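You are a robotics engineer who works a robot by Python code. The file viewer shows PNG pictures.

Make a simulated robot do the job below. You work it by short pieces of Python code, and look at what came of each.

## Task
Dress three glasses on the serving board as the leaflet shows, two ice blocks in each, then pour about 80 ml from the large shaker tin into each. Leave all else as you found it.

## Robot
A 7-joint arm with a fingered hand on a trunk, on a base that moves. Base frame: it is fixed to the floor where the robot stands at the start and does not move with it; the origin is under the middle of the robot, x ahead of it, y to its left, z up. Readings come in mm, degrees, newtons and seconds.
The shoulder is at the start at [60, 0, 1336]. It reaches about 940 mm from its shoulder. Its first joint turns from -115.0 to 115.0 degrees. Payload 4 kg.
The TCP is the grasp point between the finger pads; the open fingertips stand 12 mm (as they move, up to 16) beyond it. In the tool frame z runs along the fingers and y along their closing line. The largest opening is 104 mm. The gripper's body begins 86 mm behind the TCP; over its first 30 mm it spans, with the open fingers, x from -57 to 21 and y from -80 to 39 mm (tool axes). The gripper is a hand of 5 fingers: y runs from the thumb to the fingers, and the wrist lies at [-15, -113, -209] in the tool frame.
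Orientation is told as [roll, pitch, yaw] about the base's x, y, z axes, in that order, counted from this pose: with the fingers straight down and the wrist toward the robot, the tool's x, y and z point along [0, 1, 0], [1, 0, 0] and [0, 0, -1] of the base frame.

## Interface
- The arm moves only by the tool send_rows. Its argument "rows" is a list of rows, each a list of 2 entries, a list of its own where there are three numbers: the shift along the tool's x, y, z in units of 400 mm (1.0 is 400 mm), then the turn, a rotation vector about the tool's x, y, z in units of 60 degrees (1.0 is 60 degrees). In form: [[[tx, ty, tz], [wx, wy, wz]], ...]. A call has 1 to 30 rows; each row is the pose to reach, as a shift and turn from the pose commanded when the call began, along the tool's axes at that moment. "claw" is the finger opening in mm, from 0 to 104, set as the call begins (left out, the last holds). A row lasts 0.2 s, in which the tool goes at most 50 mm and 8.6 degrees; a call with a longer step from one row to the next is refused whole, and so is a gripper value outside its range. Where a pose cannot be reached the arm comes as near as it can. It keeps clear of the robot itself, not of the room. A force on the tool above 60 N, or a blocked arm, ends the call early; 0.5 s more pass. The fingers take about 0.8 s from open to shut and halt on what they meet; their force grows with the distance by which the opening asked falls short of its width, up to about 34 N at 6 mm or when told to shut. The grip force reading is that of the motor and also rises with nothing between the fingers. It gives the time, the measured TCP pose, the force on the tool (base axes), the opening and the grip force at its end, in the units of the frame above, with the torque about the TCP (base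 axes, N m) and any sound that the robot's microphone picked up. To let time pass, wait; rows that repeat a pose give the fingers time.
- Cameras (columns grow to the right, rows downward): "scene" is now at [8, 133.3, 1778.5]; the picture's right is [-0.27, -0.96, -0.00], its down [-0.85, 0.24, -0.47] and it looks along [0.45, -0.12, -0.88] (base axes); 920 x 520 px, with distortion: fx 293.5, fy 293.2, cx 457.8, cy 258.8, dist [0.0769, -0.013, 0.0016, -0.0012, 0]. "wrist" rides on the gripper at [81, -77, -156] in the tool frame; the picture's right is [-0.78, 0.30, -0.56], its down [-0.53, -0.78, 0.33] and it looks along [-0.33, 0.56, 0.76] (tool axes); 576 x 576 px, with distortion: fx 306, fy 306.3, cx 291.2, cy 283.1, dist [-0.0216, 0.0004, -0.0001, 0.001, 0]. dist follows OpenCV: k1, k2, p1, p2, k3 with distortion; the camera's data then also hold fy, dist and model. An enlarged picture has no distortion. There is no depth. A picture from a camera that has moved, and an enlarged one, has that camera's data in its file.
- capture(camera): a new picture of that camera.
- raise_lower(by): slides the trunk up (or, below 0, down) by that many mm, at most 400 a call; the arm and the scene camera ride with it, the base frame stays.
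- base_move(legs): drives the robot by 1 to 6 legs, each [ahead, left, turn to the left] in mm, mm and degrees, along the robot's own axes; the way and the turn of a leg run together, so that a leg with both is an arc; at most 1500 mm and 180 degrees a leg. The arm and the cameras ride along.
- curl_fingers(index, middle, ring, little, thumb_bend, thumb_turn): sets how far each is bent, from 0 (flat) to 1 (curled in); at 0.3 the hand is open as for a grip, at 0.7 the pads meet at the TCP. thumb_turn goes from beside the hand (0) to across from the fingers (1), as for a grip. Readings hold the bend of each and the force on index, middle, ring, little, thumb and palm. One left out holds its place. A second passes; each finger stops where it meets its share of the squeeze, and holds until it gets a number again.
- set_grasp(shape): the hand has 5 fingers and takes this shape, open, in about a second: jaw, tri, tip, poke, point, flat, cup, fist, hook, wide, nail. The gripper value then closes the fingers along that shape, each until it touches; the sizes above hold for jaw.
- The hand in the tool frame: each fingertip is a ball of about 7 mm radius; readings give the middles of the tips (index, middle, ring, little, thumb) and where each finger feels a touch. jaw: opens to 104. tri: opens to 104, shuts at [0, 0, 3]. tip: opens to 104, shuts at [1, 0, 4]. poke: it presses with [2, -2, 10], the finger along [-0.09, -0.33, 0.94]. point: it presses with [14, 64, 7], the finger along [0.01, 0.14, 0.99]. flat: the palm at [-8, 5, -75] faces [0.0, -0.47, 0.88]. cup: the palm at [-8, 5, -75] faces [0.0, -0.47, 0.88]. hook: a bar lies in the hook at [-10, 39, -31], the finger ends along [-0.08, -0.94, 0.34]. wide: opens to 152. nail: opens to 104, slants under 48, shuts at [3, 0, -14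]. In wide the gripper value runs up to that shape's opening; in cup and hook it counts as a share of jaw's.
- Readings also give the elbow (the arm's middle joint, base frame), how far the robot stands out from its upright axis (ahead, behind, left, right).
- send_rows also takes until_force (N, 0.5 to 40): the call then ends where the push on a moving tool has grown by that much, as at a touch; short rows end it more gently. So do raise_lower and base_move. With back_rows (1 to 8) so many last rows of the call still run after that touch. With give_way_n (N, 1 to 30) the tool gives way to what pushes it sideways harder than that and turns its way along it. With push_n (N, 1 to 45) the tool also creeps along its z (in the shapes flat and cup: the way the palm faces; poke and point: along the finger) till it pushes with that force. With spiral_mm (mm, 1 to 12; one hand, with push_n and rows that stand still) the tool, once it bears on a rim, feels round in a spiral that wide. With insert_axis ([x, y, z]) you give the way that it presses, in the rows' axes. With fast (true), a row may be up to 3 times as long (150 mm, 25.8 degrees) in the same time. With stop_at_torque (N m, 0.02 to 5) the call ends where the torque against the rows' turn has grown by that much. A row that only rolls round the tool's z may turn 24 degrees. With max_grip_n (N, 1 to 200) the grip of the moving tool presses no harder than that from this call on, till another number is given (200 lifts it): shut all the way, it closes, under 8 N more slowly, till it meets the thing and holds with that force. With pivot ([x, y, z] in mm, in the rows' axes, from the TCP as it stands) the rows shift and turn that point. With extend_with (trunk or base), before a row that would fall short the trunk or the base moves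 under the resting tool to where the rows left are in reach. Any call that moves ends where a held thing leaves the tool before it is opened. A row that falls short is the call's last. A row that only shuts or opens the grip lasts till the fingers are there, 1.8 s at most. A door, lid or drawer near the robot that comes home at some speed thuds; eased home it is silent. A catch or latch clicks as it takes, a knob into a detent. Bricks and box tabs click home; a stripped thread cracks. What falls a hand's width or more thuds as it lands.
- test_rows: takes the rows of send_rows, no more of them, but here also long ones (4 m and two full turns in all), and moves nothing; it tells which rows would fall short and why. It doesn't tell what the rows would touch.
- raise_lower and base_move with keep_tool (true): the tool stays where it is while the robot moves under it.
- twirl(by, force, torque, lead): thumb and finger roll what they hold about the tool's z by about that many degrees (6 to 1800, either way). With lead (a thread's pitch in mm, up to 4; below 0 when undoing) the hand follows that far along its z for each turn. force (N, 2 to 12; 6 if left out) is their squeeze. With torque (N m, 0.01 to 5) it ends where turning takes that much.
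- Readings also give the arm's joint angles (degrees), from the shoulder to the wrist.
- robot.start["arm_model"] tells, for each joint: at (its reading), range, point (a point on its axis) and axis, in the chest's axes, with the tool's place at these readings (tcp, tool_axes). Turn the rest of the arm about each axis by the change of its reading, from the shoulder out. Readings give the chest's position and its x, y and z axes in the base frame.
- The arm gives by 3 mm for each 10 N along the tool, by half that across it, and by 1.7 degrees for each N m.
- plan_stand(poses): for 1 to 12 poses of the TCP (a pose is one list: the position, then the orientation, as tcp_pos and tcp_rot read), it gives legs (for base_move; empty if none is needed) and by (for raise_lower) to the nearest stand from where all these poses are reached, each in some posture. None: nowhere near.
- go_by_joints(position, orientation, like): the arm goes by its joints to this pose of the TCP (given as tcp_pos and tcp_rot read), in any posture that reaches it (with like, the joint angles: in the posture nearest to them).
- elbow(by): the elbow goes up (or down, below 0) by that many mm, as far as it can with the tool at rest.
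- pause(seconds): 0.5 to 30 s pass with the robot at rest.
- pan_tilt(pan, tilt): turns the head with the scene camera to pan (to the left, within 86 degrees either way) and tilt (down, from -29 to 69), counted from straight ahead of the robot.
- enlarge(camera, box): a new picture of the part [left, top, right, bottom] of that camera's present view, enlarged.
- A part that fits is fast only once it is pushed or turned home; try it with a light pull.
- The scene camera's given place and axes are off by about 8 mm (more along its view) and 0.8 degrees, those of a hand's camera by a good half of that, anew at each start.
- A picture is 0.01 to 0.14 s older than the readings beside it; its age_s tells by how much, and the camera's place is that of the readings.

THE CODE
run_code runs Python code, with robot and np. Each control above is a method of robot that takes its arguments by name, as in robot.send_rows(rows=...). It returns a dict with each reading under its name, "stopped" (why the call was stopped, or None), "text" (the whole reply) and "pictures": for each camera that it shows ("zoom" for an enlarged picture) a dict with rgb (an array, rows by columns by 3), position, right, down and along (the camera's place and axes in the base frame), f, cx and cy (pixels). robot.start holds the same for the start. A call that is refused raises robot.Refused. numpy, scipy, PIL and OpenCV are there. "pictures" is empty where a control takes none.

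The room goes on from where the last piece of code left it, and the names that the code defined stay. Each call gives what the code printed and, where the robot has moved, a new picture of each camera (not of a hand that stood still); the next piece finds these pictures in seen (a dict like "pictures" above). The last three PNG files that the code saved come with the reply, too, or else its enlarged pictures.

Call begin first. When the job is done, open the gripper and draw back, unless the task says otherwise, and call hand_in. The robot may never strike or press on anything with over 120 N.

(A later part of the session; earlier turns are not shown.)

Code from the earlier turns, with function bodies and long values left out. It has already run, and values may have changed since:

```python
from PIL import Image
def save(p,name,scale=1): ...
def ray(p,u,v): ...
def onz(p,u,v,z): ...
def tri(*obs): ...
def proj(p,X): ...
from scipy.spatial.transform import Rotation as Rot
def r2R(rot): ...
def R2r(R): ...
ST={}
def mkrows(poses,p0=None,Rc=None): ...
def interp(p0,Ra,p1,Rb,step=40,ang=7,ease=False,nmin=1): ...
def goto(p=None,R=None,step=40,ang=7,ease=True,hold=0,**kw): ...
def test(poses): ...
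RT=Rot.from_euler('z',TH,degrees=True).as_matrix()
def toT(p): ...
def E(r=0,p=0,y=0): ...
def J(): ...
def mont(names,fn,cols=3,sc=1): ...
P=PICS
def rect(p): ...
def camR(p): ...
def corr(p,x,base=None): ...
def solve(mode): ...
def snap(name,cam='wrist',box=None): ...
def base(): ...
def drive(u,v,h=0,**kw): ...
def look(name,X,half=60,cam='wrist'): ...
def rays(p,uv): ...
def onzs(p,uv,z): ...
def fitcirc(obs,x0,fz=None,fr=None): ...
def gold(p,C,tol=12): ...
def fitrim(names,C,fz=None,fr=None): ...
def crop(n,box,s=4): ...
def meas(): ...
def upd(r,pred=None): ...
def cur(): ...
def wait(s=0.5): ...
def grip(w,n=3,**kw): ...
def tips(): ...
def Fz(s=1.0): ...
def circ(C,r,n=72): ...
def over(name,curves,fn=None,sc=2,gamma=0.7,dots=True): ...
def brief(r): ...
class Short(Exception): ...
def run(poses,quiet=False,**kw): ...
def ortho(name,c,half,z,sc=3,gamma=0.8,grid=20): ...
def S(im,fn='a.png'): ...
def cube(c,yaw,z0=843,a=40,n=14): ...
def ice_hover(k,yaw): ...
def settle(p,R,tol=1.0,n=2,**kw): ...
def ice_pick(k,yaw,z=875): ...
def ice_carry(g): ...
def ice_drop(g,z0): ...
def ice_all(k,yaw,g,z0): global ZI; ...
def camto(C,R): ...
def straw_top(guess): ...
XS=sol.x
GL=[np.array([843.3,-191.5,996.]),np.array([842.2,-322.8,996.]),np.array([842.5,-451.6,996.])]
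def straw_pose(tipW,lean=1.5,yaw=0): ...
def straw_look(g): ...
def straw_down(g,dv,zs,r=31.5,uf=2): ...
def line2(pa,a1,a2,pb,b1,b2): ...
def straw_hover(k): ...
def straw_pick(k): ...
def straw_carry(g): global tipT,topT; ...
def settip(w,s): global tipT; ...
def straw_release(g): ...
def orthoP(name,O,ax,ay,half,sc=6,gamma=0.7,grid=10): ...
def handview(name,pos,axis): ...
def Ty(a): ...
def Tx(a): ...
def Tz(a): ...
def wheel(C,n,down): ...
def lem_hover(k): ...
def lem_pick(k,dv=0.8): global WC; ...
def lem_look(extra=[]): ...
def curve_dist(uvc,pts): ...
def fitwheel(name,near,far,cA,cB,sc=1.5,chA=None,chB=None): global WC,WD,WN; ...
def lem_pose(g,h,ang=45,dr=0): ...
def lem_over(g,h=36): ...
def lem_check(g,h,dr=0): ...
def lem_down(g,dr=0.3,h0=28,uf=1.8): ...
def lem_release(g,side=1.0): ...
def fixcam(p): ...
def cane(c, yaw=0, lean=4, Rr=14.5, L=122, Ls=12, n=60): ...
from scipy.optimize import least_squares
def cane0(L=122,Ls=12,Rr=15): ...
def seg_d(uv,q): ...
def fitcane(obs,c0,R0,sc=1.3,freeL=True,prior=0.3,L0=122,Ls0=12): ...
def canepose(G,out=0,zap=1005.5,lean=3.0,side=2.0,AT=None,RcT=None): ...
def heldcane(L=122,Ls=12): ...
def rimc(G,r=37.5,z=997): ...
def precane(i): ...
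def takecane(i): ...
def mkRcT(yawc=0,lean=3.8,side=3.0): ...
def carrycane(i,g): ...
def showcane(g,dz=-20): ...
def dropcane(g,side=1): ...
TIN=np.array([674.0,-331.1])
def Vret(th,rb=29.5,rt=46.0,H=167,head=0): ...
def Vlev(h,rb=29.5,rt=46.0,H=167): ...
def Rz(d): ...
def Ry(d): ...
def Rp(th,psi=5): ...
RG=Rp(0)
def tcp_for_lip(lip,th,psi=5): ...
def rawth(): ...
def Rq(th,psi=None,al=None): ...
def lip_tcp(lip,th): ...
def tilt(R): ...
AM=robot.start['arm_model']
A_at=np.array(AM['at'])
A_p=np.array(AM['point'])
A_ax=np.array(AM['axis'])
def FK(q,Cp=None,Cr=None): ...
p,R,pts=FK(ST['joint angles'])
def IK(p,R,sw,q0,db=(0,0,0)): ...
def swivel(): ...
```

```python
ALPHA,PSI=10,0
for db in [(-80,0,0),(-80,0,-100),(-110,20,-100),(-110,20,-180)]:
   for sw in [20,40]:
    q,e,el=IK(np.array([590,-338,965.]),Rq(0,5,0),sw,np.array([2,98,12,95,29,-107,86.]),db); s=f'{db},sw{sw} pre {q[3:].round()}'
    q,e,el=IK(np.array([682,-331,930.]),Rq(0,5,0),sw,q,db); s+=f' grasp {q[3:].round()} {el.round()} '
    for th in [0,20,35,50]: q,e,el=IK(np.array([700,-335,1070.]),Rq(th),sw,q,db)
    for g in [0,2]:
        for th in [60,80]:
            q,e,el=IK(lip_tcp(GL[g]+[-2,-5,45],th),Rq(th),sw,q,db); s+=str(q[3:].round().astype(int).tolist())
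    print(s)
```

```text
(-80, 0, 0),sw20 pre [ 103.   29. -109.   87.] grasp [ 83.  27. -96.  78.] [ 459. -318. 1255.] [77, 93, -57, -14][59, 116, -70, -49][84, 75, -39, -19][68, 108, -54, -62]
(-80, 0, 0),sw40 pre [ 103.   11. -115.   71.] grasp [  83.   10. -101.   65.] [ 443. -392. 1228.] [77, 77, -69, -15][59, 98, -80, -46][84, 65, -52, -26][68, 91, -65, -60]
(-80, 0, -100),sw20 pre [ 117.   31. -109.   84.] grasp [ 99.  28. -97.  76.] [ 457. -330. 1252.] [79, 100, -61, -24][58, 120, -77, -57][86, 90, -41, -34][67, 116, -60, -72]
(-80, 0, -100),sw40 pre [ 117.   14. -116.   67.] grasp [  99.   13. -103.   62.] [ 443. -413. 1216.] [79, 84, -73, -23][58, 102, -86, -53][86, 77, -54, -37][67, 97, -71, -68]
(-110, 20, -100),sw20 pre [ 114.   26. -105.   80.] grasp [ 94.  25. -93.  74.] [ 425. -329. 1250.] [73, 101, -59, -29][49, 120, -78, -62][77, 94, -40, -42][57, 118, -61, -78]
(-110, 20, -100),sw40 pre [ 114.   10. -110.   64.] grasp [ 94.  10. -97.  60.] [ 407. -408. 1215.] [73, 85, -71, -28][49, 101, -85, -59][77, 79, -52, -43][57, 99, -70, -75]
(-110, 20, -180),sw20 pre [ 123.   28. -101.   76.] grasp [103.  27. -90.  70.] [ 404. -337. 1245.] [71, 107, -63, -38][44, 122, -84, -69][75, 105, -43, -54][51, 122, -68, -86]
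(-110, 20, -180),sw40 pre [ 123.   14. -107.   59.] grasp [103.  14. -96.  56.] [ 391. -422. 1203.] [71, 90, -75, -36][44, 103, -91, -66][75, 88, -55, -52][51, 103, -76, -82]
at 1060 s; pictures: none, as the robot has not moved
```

```python
p,R=cur(); goto([p[0]-10,p[1],1230],R,quiet=True)
drive(22,-290); upd(robot.raise_lower(by=-70)); print(cur()[0]); J()
path=[(np.array([660,-470,1170.]),Rq(55,15,15)),(np.array([660,-470,1170.]),Rq(35,20,15)),(np.array([650,-450,1160.]),Rq(10,20,15)),(np.array([620,-380,1140.]),Rq(0,5,0))]
print(test(path)[:300])
for q,Q in path: goto(q,Q,ang=6,quiet=True); J()
```

```text
pos [ 634.8 -469.7 1232.2] rot [ 23.7  14.  -69.1] F [-0.1 -0.9  0. ] w 97.9 ff 0.0  
base (array([  18.6, -289.6]), 0.1)
[ 633.51293617 -470.75292852 1162.        ]
joints [49.9, 32.9, 42.4, 92.3, -48.2, 38.9, 93.9] elbow [ 201. -438. 1521.] trunk [-807.0, 183.0]
every row is in reach
fingertips at the last pose, as now bent (base frame): [[753.0, -137.0, 1146.0], [755.0, -138.0, 1129.0], [752.0, -141.0, 1112.0], [734.0, -148.0, 1097.0], [695.0, -35.0, 1141.0]]
joints [50.1, 32.4, 39.5, 95.4, -51.0, 23.8, 100.7] elbow [ 201. -435. 1526.] trunk [-807.0, 183.0]
joints [51.7, 32.5, 30.5, 104.4, -51.5, -9.2, 105.5] elbow [ 197. -440. 1525.] trunk [-807.0, 183.0]
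joints [44.1, 40.9, 17.8, 113.6, -32.5, -51.7, 90.9] elbow [ 244. -448. 1491.] trunk [-807.0, 183.0]
joints [22.6, 50.0, 25.6, 122.5, 25.1, -89.1, 68.0] elbow [ 329. -393. 1450.] trunk [-807.0, 183.0]
at 1074 s; pictures: scene, wrist
```

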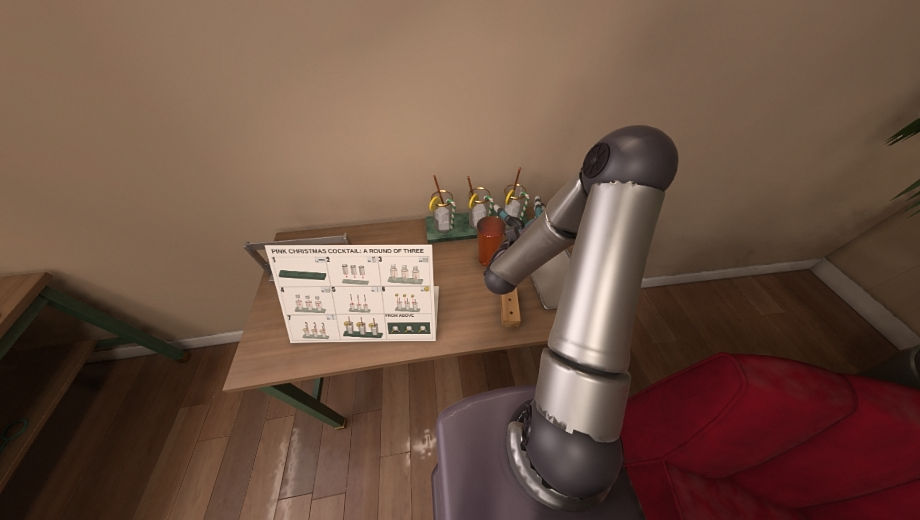

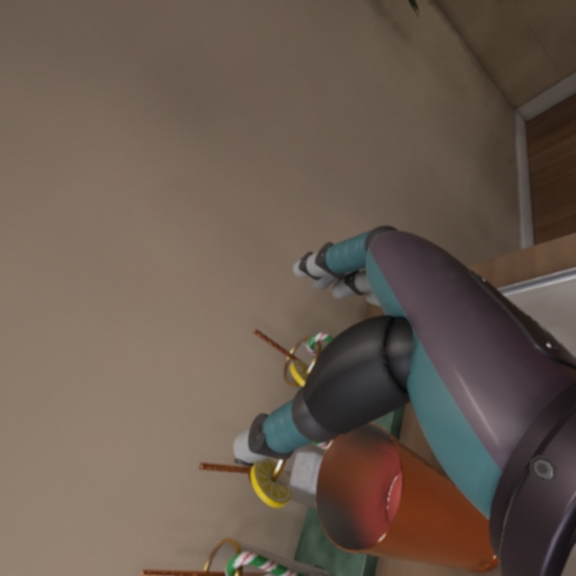

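```python
ALPHA,PSI=10,0
goto([690,-335,1160],Rq(0),quiet=True); J()
goto([700,-335,1160],Rq(50),quiet=True); J()
for g in [0,1,2]:
    goto(lip_tcp(GL[g]+[-2,-5,130],56),Rq(56),quiet=True); J()
    goto(lip_tcp(GL[g]+[-2,-5,115],80),Rq(80),quiet=True); J()
    goto(lip_tcp(GL[g]+[-2,-5,130],56),Rq(56),quiet=True)
goto([700,-335,1160],Rq(50),quiet=True); goto([610,-340,1130],RG,quiet=True); J(); print(Fz(10))
goto([585,-339,975],RG,step=25,quiet=True); J(); wait(0.5)
snap('tg0'); look('tg0s',[600,-300,930],200,'scene')
Image.fromarray(P['tg0s']['rgb']).save('a.png')
```

```text
joints [18.5, 50.6, 27.6, 111.8, 25.4, -80.6, 62.2] elbow [ 336. -378. 1449.] trunk [-807.0, 183.0]
joints [17.1, 34.5, 30.2, 96.6, 91.0, -47.5, -18.9] elbow [ 269. -352. 1515.] trunk [-807.0, 183.0]
joints [1.3, 51.0, 31.7, 74.6, 96.9, -62.9, -26.9] elbow [ 352. -299. 1450.] trunk [-807.0, 183.0]
joints [-2.9, 60.5, 36.2, 46.0, 110.7, -85.8, -63.5] elbow [ 384. -276. 1403.] trunk [-807.0, 183.0]
joints [15.3, 46.8, 29.7, 81.7, 94.3, -50.6, -30.6] elbow [ 330. -358. 1467.] trunk [-807.0, 183.0]
joints [11.7, 55.1, 35.1, 56.4, 111.8, -75.8, -68.5] elbow [ 360. -349. 1427.] trunk [-807.0, 183.0]
joints [27.5, 47.6, 27.8, 79.7, 94.4, -39.6, -39.9] elbow [ 310. -411. 1465.] trunk [-807.0, 183.0]
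joints [22.6, 55.8, 34.1, 54.8, 112.2, -68.6, -78.8] elbow [ 347. -403. 1425.] trunk [-807.0, 183.0]
joints [13.5, 51.4, 22.9, 123.3, 31.6, -93.3, 71.0] elbow [ 346. -352. 1444.] trunk [-807.0, 183.0]
(array([ 0.05,  0.03, -0.03]), array([ 0.018, -0.008, -0.04 ]))
joints [9.4, 79.4, 16.2, 111.5, 25.7, -106.6, 80.2] elbow [ 420. -344. 1290.] trunk [-807.0, 183.0]
at 1116 s; pictures: scene, wrist, a.png
```

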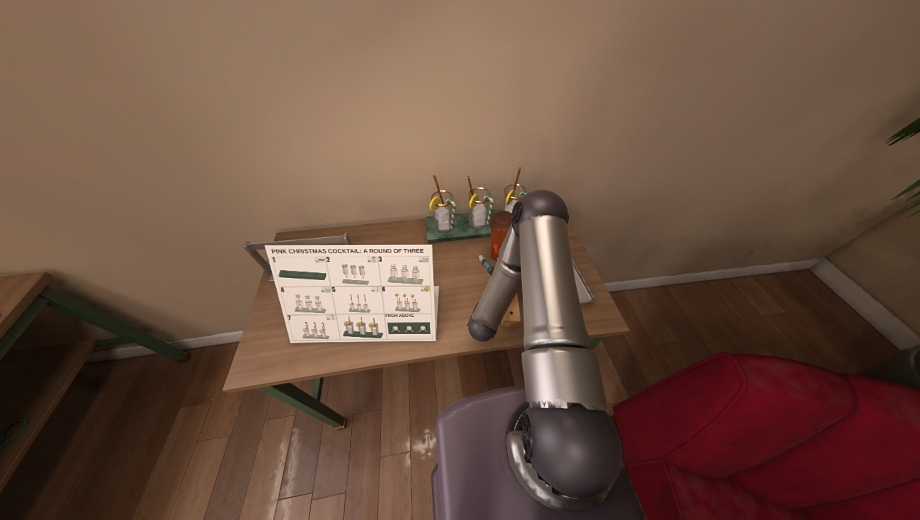

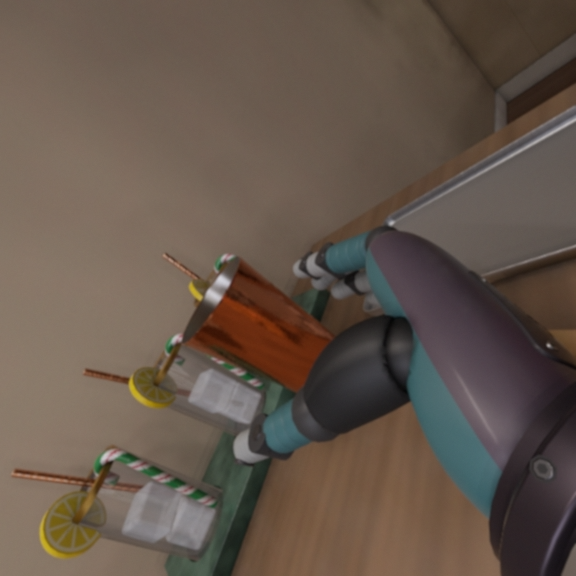

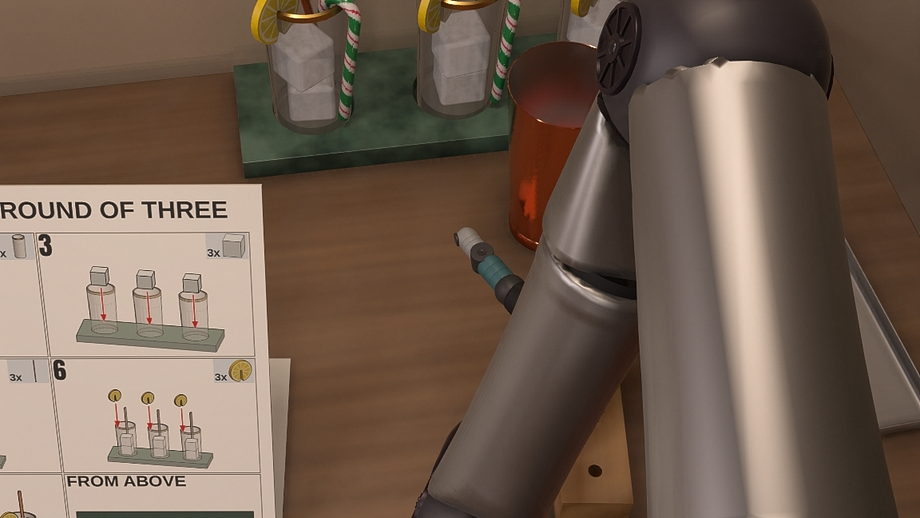

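```python
def tinmodel(c,ax=np.array([0,0,1.]),rt=46.6,rb=30.3,H=168,n=60):
    e1=np.cross(ax,[0,1.,0]); e1/=np.linalg.norm(e1); e2=np.cross(ax,e1); a=np.linspace(0,2*np.pi,n)[:,None]
    ring=np.cos(a)*e1+np.sin(a)*e2
    return [np.array(c)-ax*H*s+ring*(rt+(rb-rt)*s) for s in [0,0.33,0.66,1]]
look('tg1',[TIN[0],TIN[1],930],110)
Image.fromarray(over('tg1',tinmodel([TIN[0],TIN[1],1008]),sc=1.7)).save('a.png')
Image.fromarray(over('tg0',[rimc(g) for g in GL],sc=2)).save('b.png')
```

```text
at 1118 s; pictures: a.png, b.png
```

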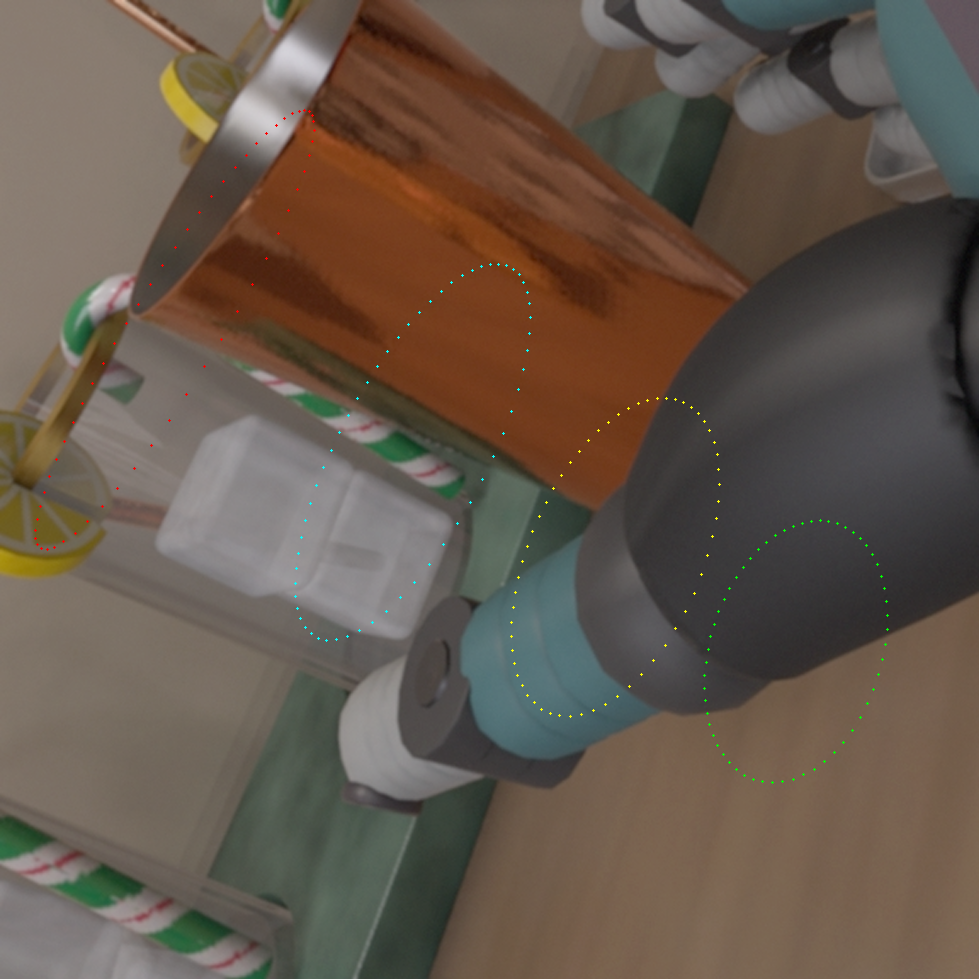

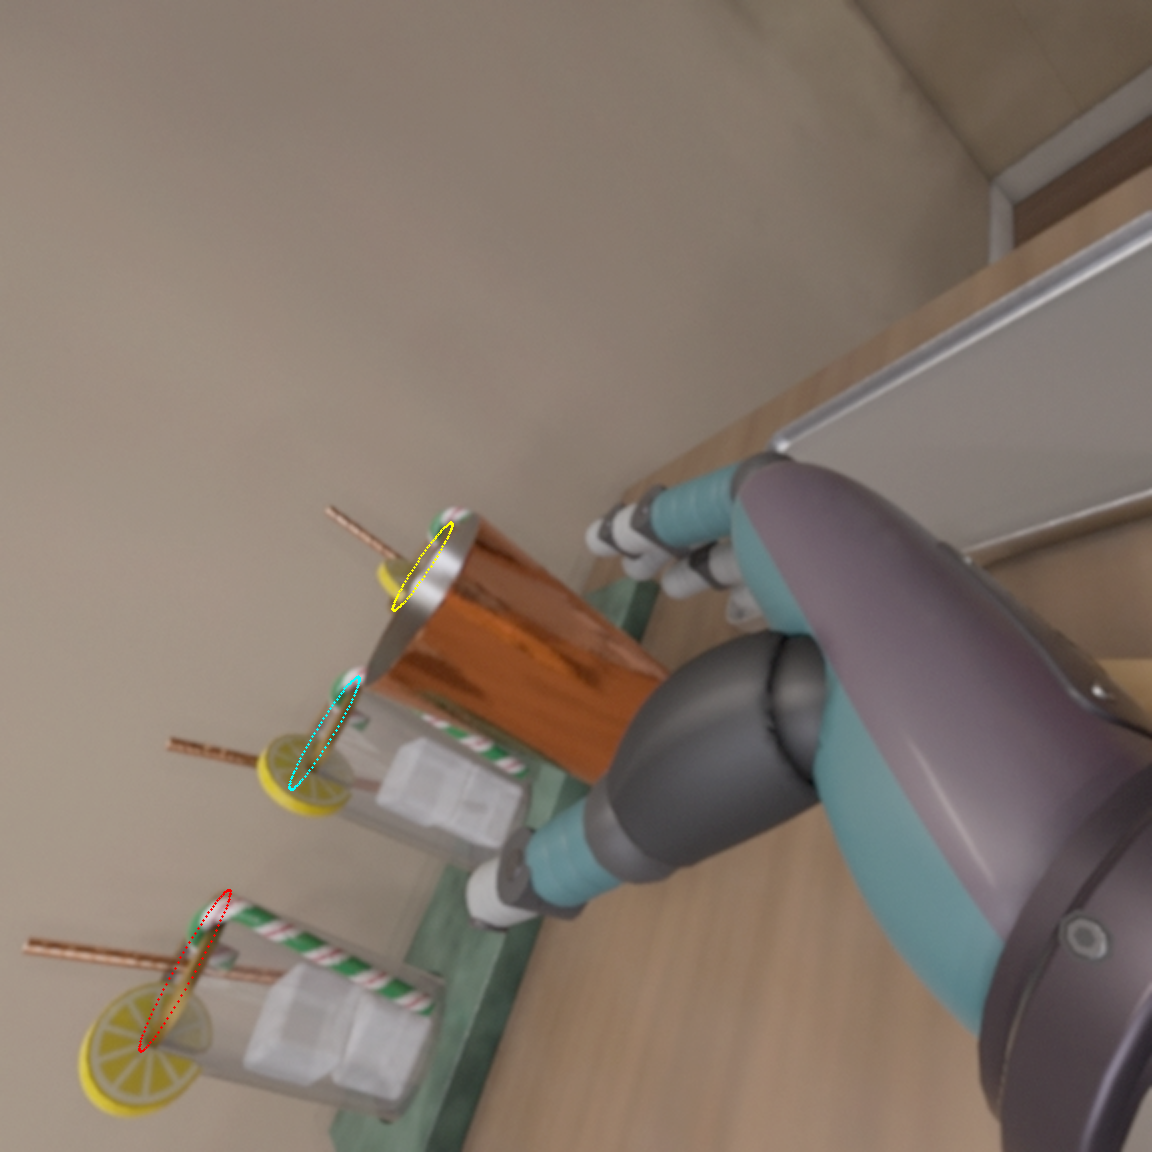

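```python
p=snap('s4','scene'); P['s4']=corr(P['s4'],XS); P['tg0s']=corr(P['tg0s'],XS)
print(proj(P['s4'],np.array([[674,-331,1008.],[674,-331,840.],[674,-284.5,1008.]])))
Image.fromarray(over('tg0s',tinmodel([TIN[0],TIN[1],1008])+[rimc(GL[0]),rimc(GL[1])],sc=1.3)).save('a.png')
for px in [(367/2,683/2),(480/2,513/2)]: print(onz(P['tg0'],*px,1008))
print(P['tg0']['position'],cur()[0],meas()[0],base())
```

```text
[[491.60222945 226.5734104 ]
 [487.7764524  258.9231511 ]
 [477.08836106 228.05046953]]
[ 718.16423917 -337.70006939 1008.        ]
[ 680.57518071 -424.11141097 1008.        ]
[ 425.92345712 -278.87497479 1054.00765069] [ 585.21492664 -339.82508684  975.0615    ] [ 585.40361809 -340.54945885  974.9       ] (array([  18.6, -289.5]), 0.1)
at 1120 s; pictures: a.png
```

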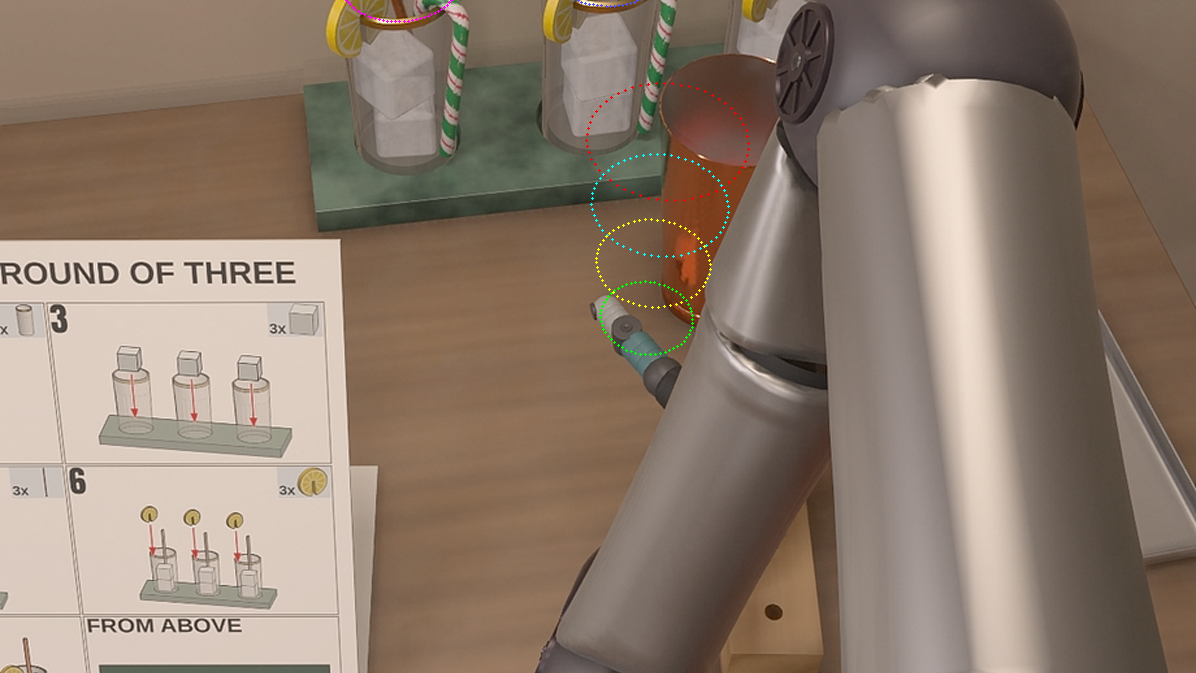

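```python
print(ST.get('heard'))
goto([590,-345,1140],RG,step=25,quiet=True)
goto([660,-360,1170],Rq(45),quiet=True)
Rv=Rq(82); pv=camto([700,-370,1300],Rv); print(pv)
goto(pv,Rv,quiet=True); wait(0.6); J()
TIN0=np.array([674.0,-331.1]); TIN=np.array([699.4,-380.9])
snap('tn1f'); look('tn1',[TIN[0],TIN[1],1008],75)
Image.fromarray(ortho('tn1',TIN,70,1008,sc=6,grid=10)).save('a.png')
look('s5',[720,-330,880],220,'scene'); Image.fromarray(P['s5']['rgb']).save('b.png')
```

```text
thud
[ 655.70343917 -457.07641899 1134.32732223]
joints [25.6, 39.4, 28.2, 82.3, 117.5, -60.4, -70.2] elbow [ 280. -387. 1498.] trunk [-807.0, 183.0]
at 1132 s; pictures: scene, wrist, a.png, b.png
```

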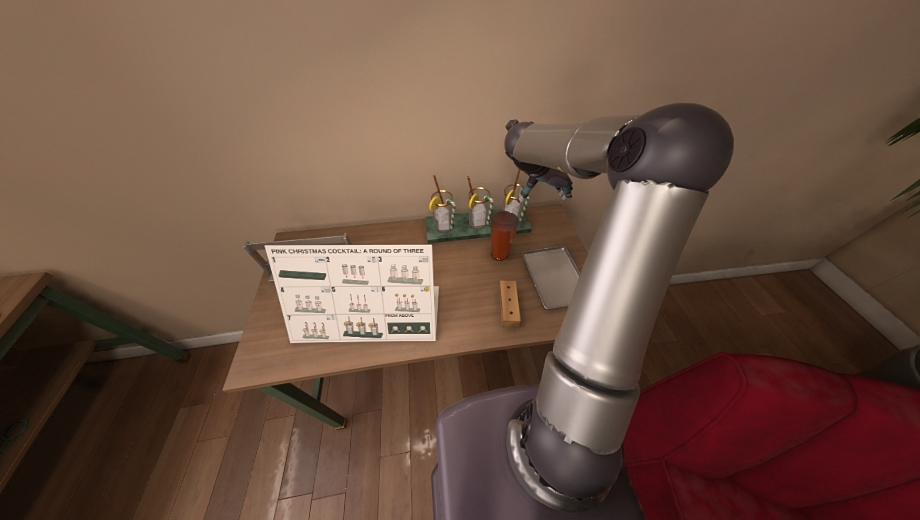

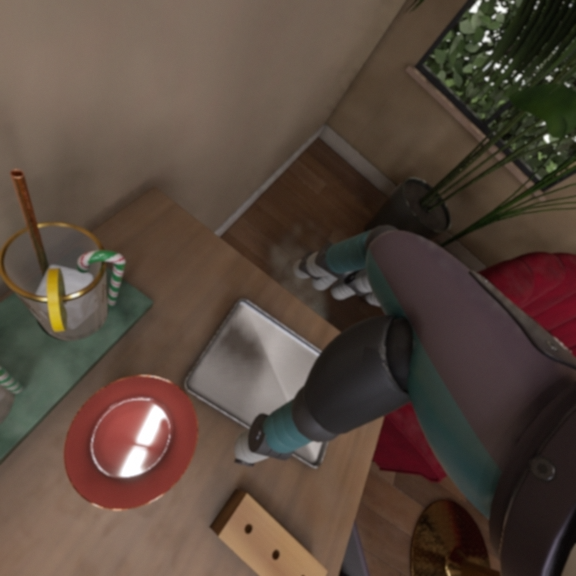

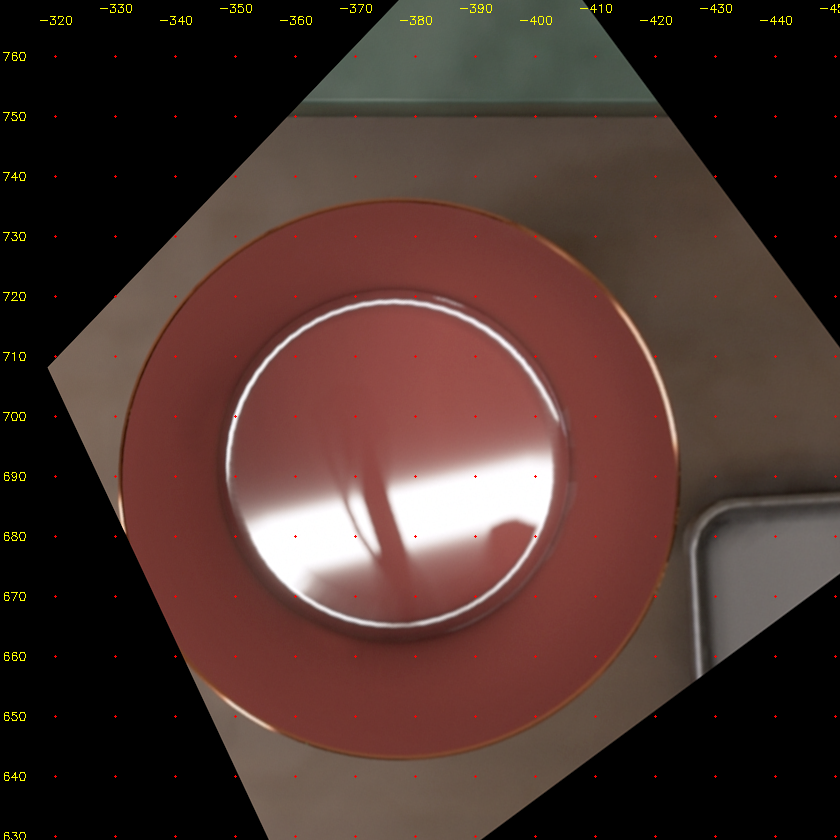

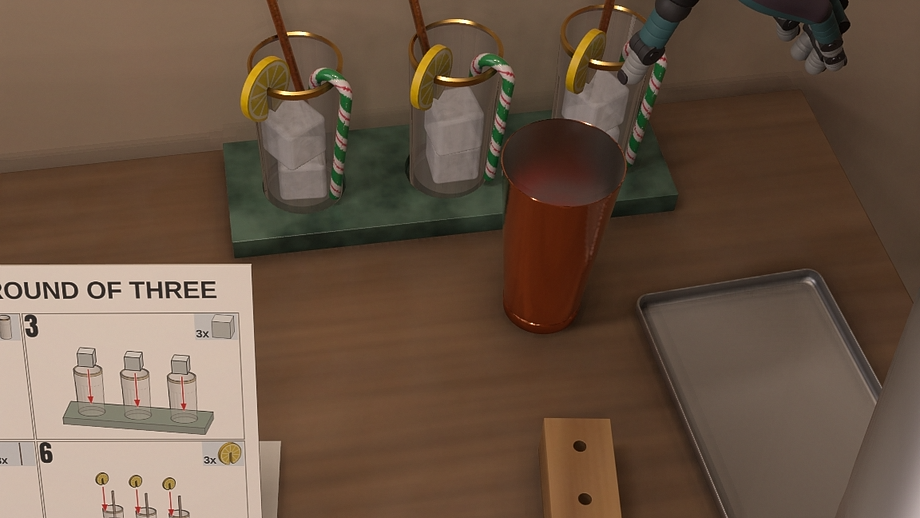

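```python
ST.pop('heard',None)
TIN=np.array([689.5,-377.4]); RG=Rq(0,-8,0); zg=RG[:,2]
goto([650,-385,1170],Rq(45),quiet=True); goto([610,-370,1140],RG,quiet=True); J()
q=np.array([TIN[0],TIN[1],975])-95*zg
goto(q,RG,step=25,quiet=True); J(); wait(0.5); print(ST.get('heard'))
look('tg1',[TIN[0],TIN[1],940],120)
Image.fromarray(over('tg1',tinmodel([TIN[0],TIN[1],1008]),sc=1.7)).save('a.png')
```

```text
joints [8.1, 49.9, 20.5, 118.6, 48.2, -93.0, 69.9] elbow [ 344. -327. 1452.] trunk [-807.0, 183.0]
joints [3.7, 78.2, 15.1, 105.5, 44.0, -102.7, 81.8] elbow [ 422. -314. 1300.] trunk [-807.0, 183.0]
None
at 1143 s; pictures: scene, wrist, a.png
```

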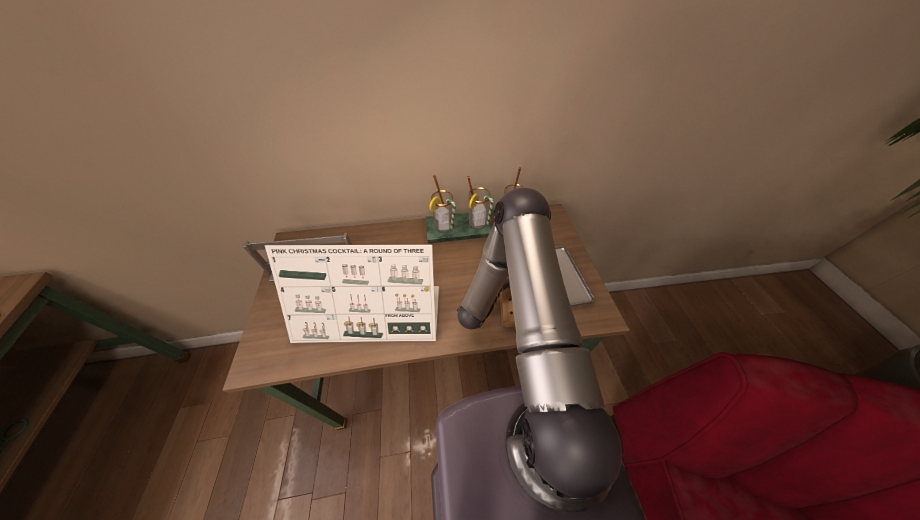

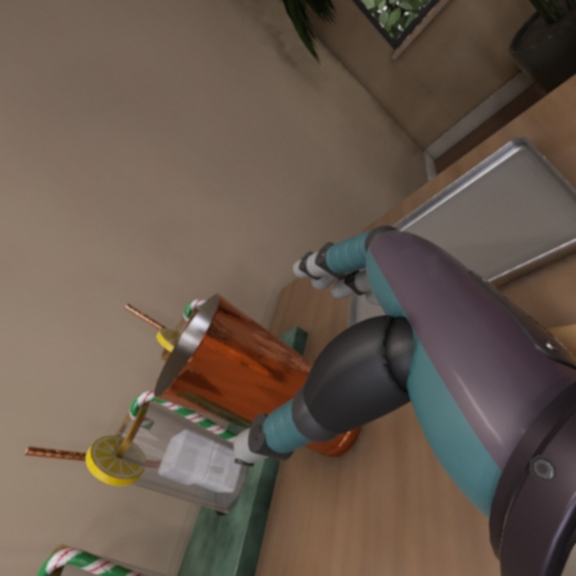

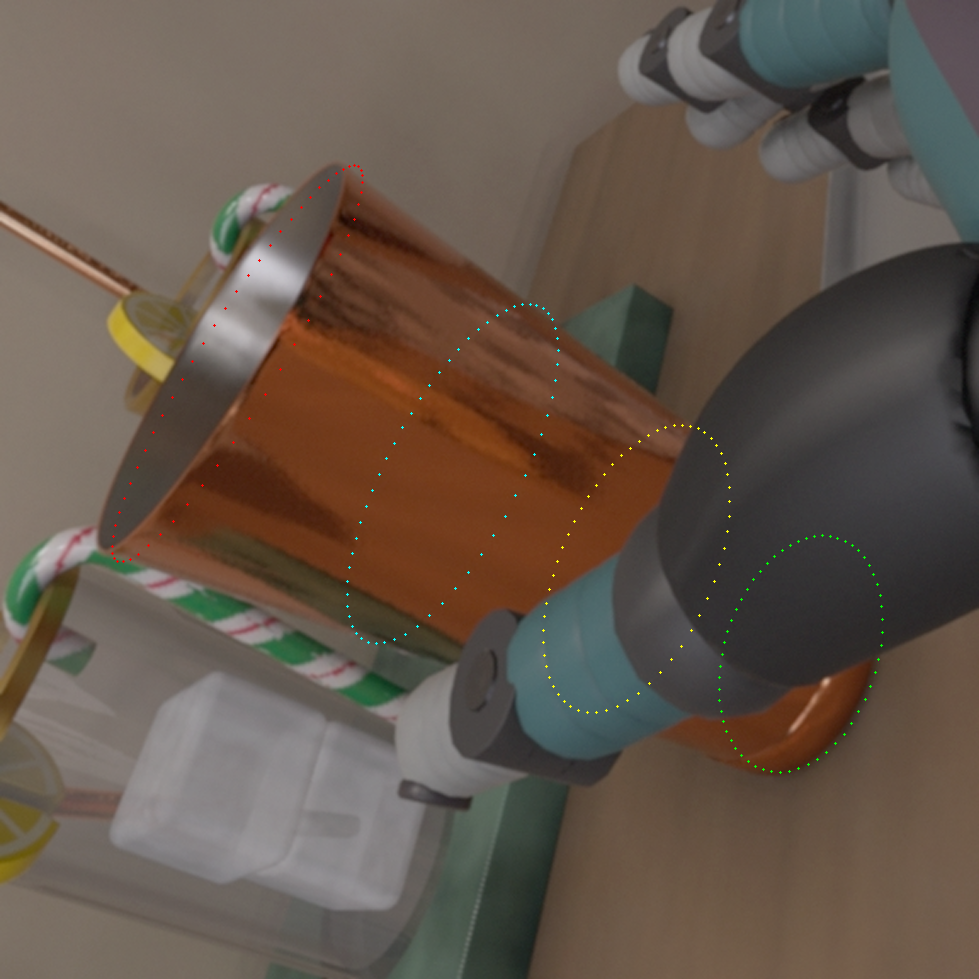

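```python
T3=lambda z:np.array([TIN[0],TIN[1],z])
for d,z in [(-42,962),(-6,951),(6,939)]:
    r=goto(T3(z)+d*zg,RG,step=8,until_force=2); print(ST['finger forces'])
    if r['stopped']: break
wait(0.5); print(Fz(1),ST['finger forces'])
snap('tg2')
Image.fromarray(over('tg2',tinmodel([TIN[0],TIN[1],1011],rt=46.1,rb=31.5,H=171),sc=2)).save('a.png')
```

```text
pos [ 647.4 -371.4  962.4] rot [ 90.   0. -98.] F [ 0.4 -0.2 -0.6] w 97.9 ff 0.0  
[0.0, 0.1, 0.0, 0.0, 0.0, 0.0]
pos [ 683.8 -376.3  951. ] rot [ 90.   0. -98.] F [ 0.2 -0.1  0.4] w 97.9 ff 0.1  
[0.0, 0.1, 0.0, 0.0, 0.1, 0.1]
pos [ 695.4 -378.4  938.5] rot [ 90.   0. -98.] F [-0.1 -0.4 -0.5] w 97.9 ff 0.0  
[0.1, 0.0, 0.0, 0.0, 0.0, 0.1]
(array([-0.2 , -0.01,  0.1 ]), array([0.  , 0.  , 0.01])) [0.0, 0.0, 0.1, 0.1, 0.0, 0.0]
at 1153 s; pictures: scene, wrist, a.png
```

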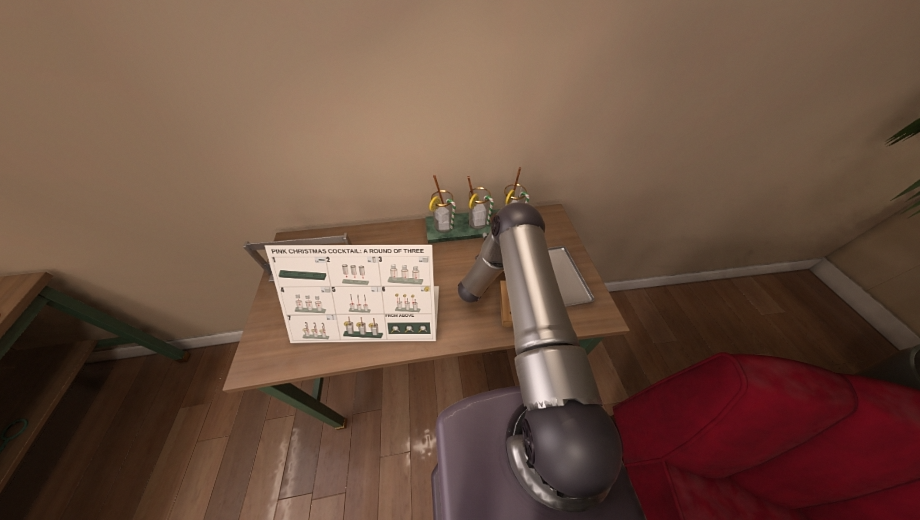

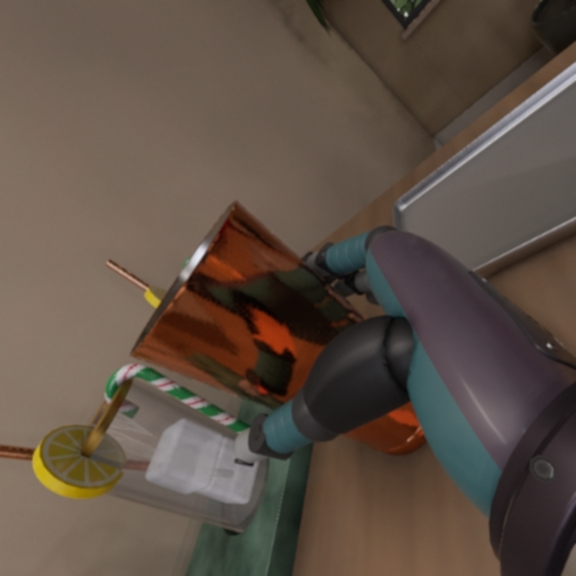

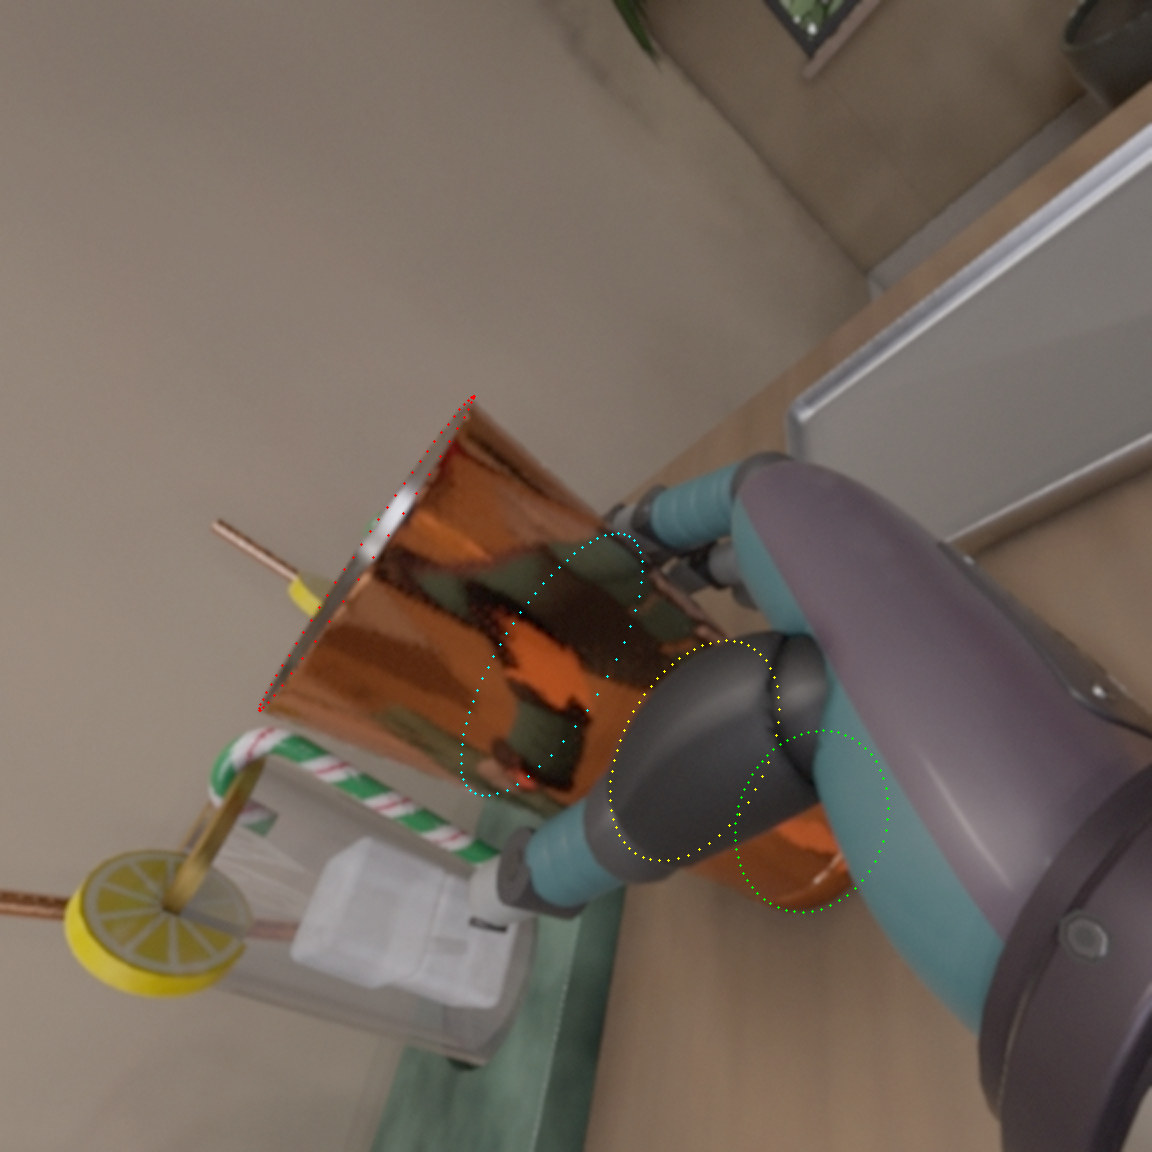

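```python
for w in [88,83]:
    r=grip(w,3)
r=grip(0,5,max_grip_n=18); print(Fz(1),ST['finger forces'],ST['touch'])
snap('tg2')
Image.fromarray(over('tg2',tinmodel([TIN[0],TIN[1],1011],rt=46.1,rb=31.5,H=171),sc=2)).save('a.png')
```

```text
pos [ 695.1 -378.8  939. ] rot [ 89.9   0.1 -98. ] F [-0.9 -0.   0.2] w 87.9 ff 0.0  ['mean force: [0.32, 0.05, 0.02]']
   tips [[6.0, 49.6, 4.5], [-10.9, 50.2, 3.9], [-27.9, 48.2, -0.7], [-43.0, 48.2, -15.0], [0.6, -45.5, 4.5]] ff [0.1, 0.1, 0.1, 0.0, 0.0, 0.0]
pos [ 695.  -378.9  939.2] rot [ 89.9   0.1 -98. ] F [ 1.  -0.5  0.3] w 83.6 ff 0.0  ['mean force: [-0.01, -0.31, -0.12]', 'touch: [[6.7, 42.4, -4.4], -, -, -, -]']
   tips [[6.2, 48.7, 3.6], [-10.9, 48.4, 4.8], [-27.6, 48.7, -0.3], [-43.0, 48.2, -15.0], [-0.4, -50.0, 3.4]] ff [0.6, 0.0, 0.0, 0.0, 0.0, 0.1]
pos [ 694.9 -378.9  939.2] rot [ 90.  -0. -98.] F [-0.8 -0.5  0.3] w 73.8 ff 18.7  ['mean force: [0.25, -0.77, -0.03]', 'touch: [[7.3, 39.9, 1.7], [-11.2, 38.6, 3.5], [-27.5, 37.5, 0.5], [-42.5, 33.7, -19.2], [1.5, -38.5, -2.3]]']
   tips [[7.1, 44.8, 4.2], [-11.2, 43.8, 4.0], [-28.3, 43.2, 0.1], [-43.2, 42.0, -12.2], [0.1, -42.3, 3.4]] ff [8.9, 4.6, 2.1, 3.7, 17.2, 0.1]
(array([-0.16, -0.97, -0.06]), array([-0.085,  0.127,  0.03 ])) [9.1, 4.8, 2.3, 2.9, 17.0, 0.1] [[7.3, 40.0, 1.9], [-11.1, 38.7, 3.9], [-27.3, 36.4, -0.3], [-43.2, 33.9, -18.9], [1.0, -38.7, -2.1]]
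at 1161 s; pictures: scene, wrist, a.png
```

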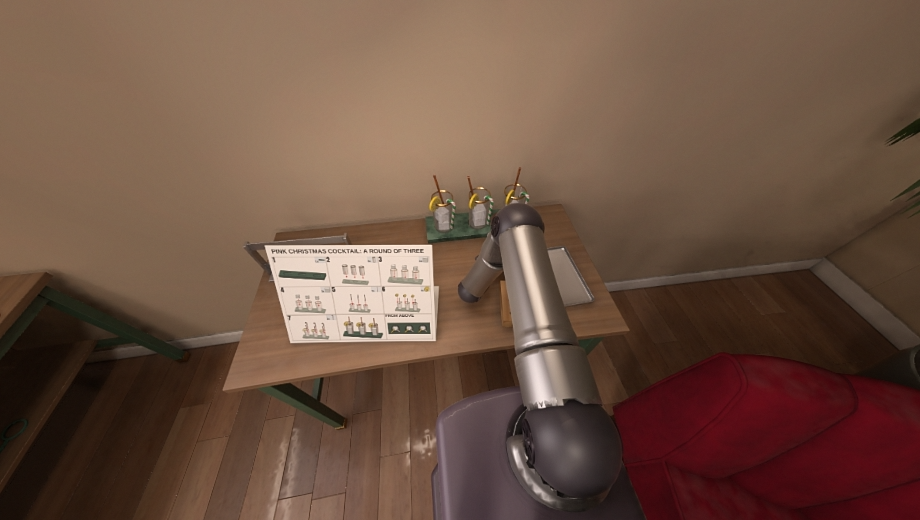

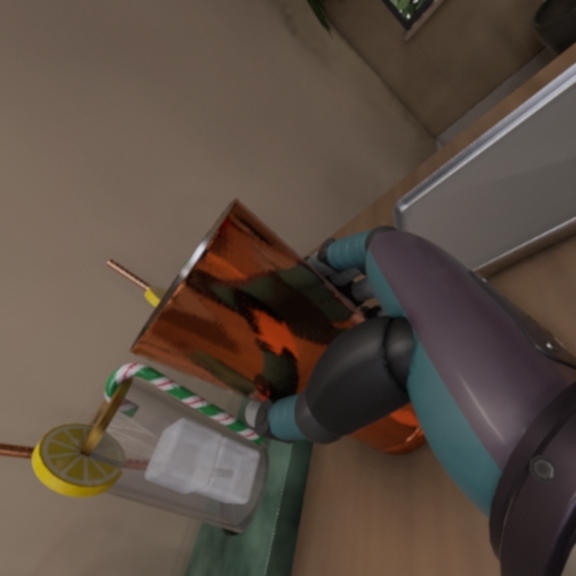

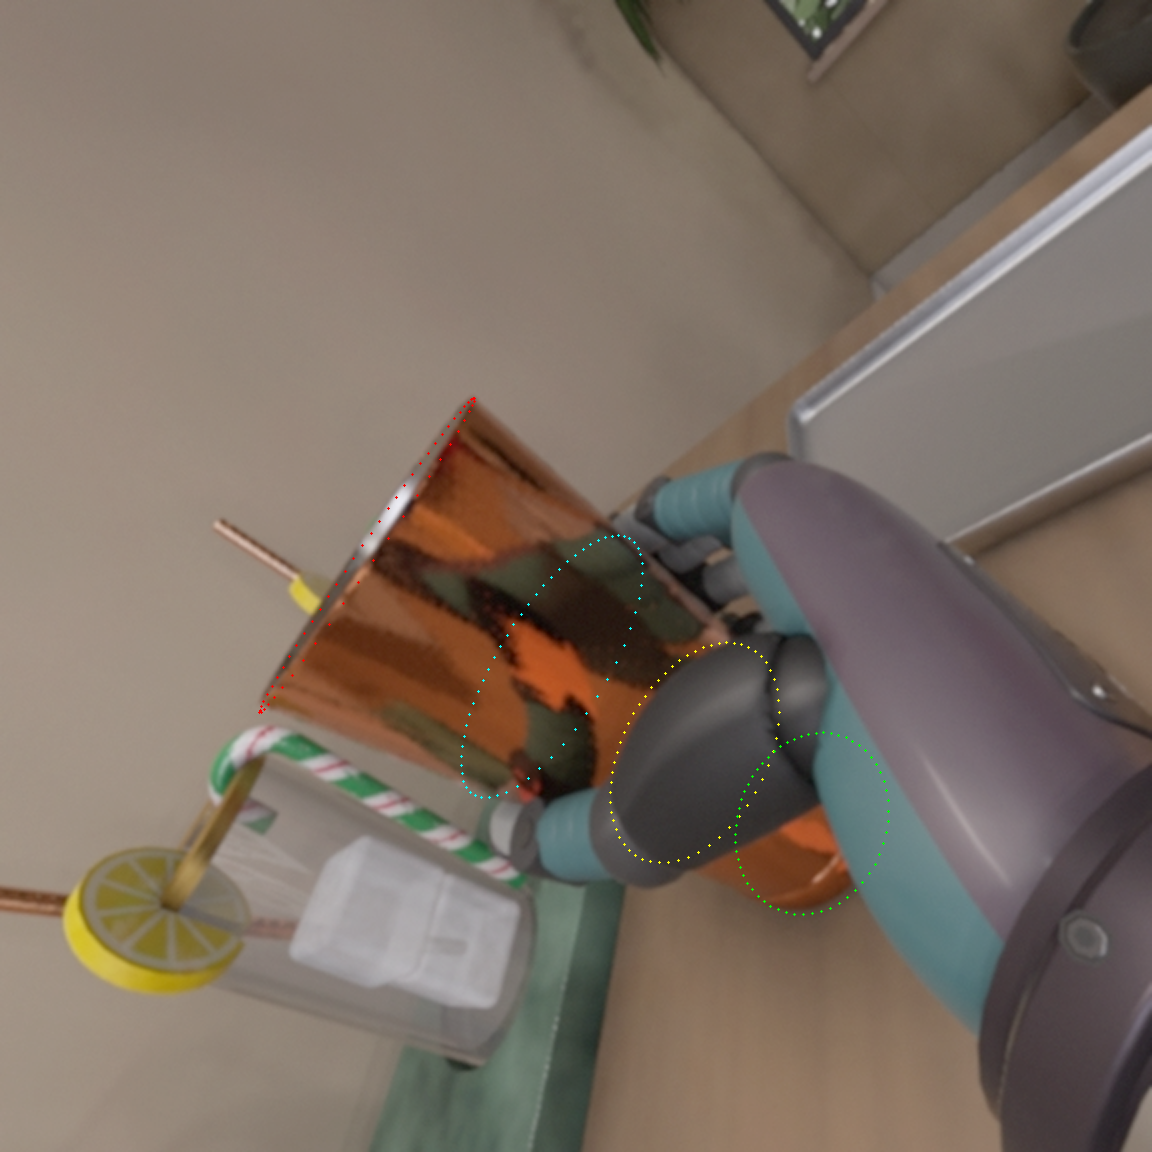

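```python
r=grip(0,4,max_grip_n=27)
pg,Rg=cur(); snap('tg3'); 
goto(pg+[0,0,20],Rg,step=4,hold=1); print(Fz(10),ST['finger forces'],ST['touch']); snap('tg4')
CT_tin=Rg.T@(T3(1011)-pg); print(CT_tin)
def heldtin(c=None,ax=None):
    p,R=cur(); return tinmodel(p+R@(CT_tin if c is None else c),R@(np.array([1.,0,0]) if ax is None else ax),rt=46.1,rb=31.5,H=171)
Image.fromarray(over('tg4',heldtin(),sc=2)).save('a.png')
```

```text
pos [ 695.7 -378.7  938.7] rot [ 90.1  -0.1 -97.9] F [-1.2 -0.8  0. ] w 68.8 ff 26.4  ['mean force: [0.12, -0.68, -0.12]', 'touch: [[6.0, 40.6, 3.1], [-11.4, 38.2, 3.2], [-27.6, 37.4, 0.0], [-43.5, 33.9, -19.4], [1.1, -38.2, -4.4]]']
   tips [[5.1, 43.7, 4.1], [-11.2, 43.8, 4.0], [-27.1, 41.9, -0.5], [-42.2, 41.0, -11.7], [-0.4, -42.0, 2.7]] ff [14.1, 7.9, 3.3, 5.3, 27.5, 0.0]
pos [ 695.9 -378.4  958.2] rot [ 90.2  -0.2 -98. ] F [ 0.3 -0.5 -5.3] w 69.2 ff 27.6  ['touch: [[6.0, 40.1, 2.7], [-10.9, 38.9, 3.2], [-27.2, 37.2, 0.1], [-42.9, 35.3, -18.2], [0.2, -38.9, -3.7]]']
(array([ 0.01, -0.04, -5.15]), array([-0.007, -0.041,  0.01 ])) [13.2, 8.0, 4.0, 2.2, 26.1, 0.0] [[5.6, 41.5, 3.4], [-11.1, 38.9, 3.7], [-26.7, 37.3, 0.2], [-42.6, 34.2, -17.9], [-0.2, -38.3, -4.1]]
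[72.26626678 -0.25648999 -6.22097753]
at 1174 s; pictures: scene, wrist, a.png
```

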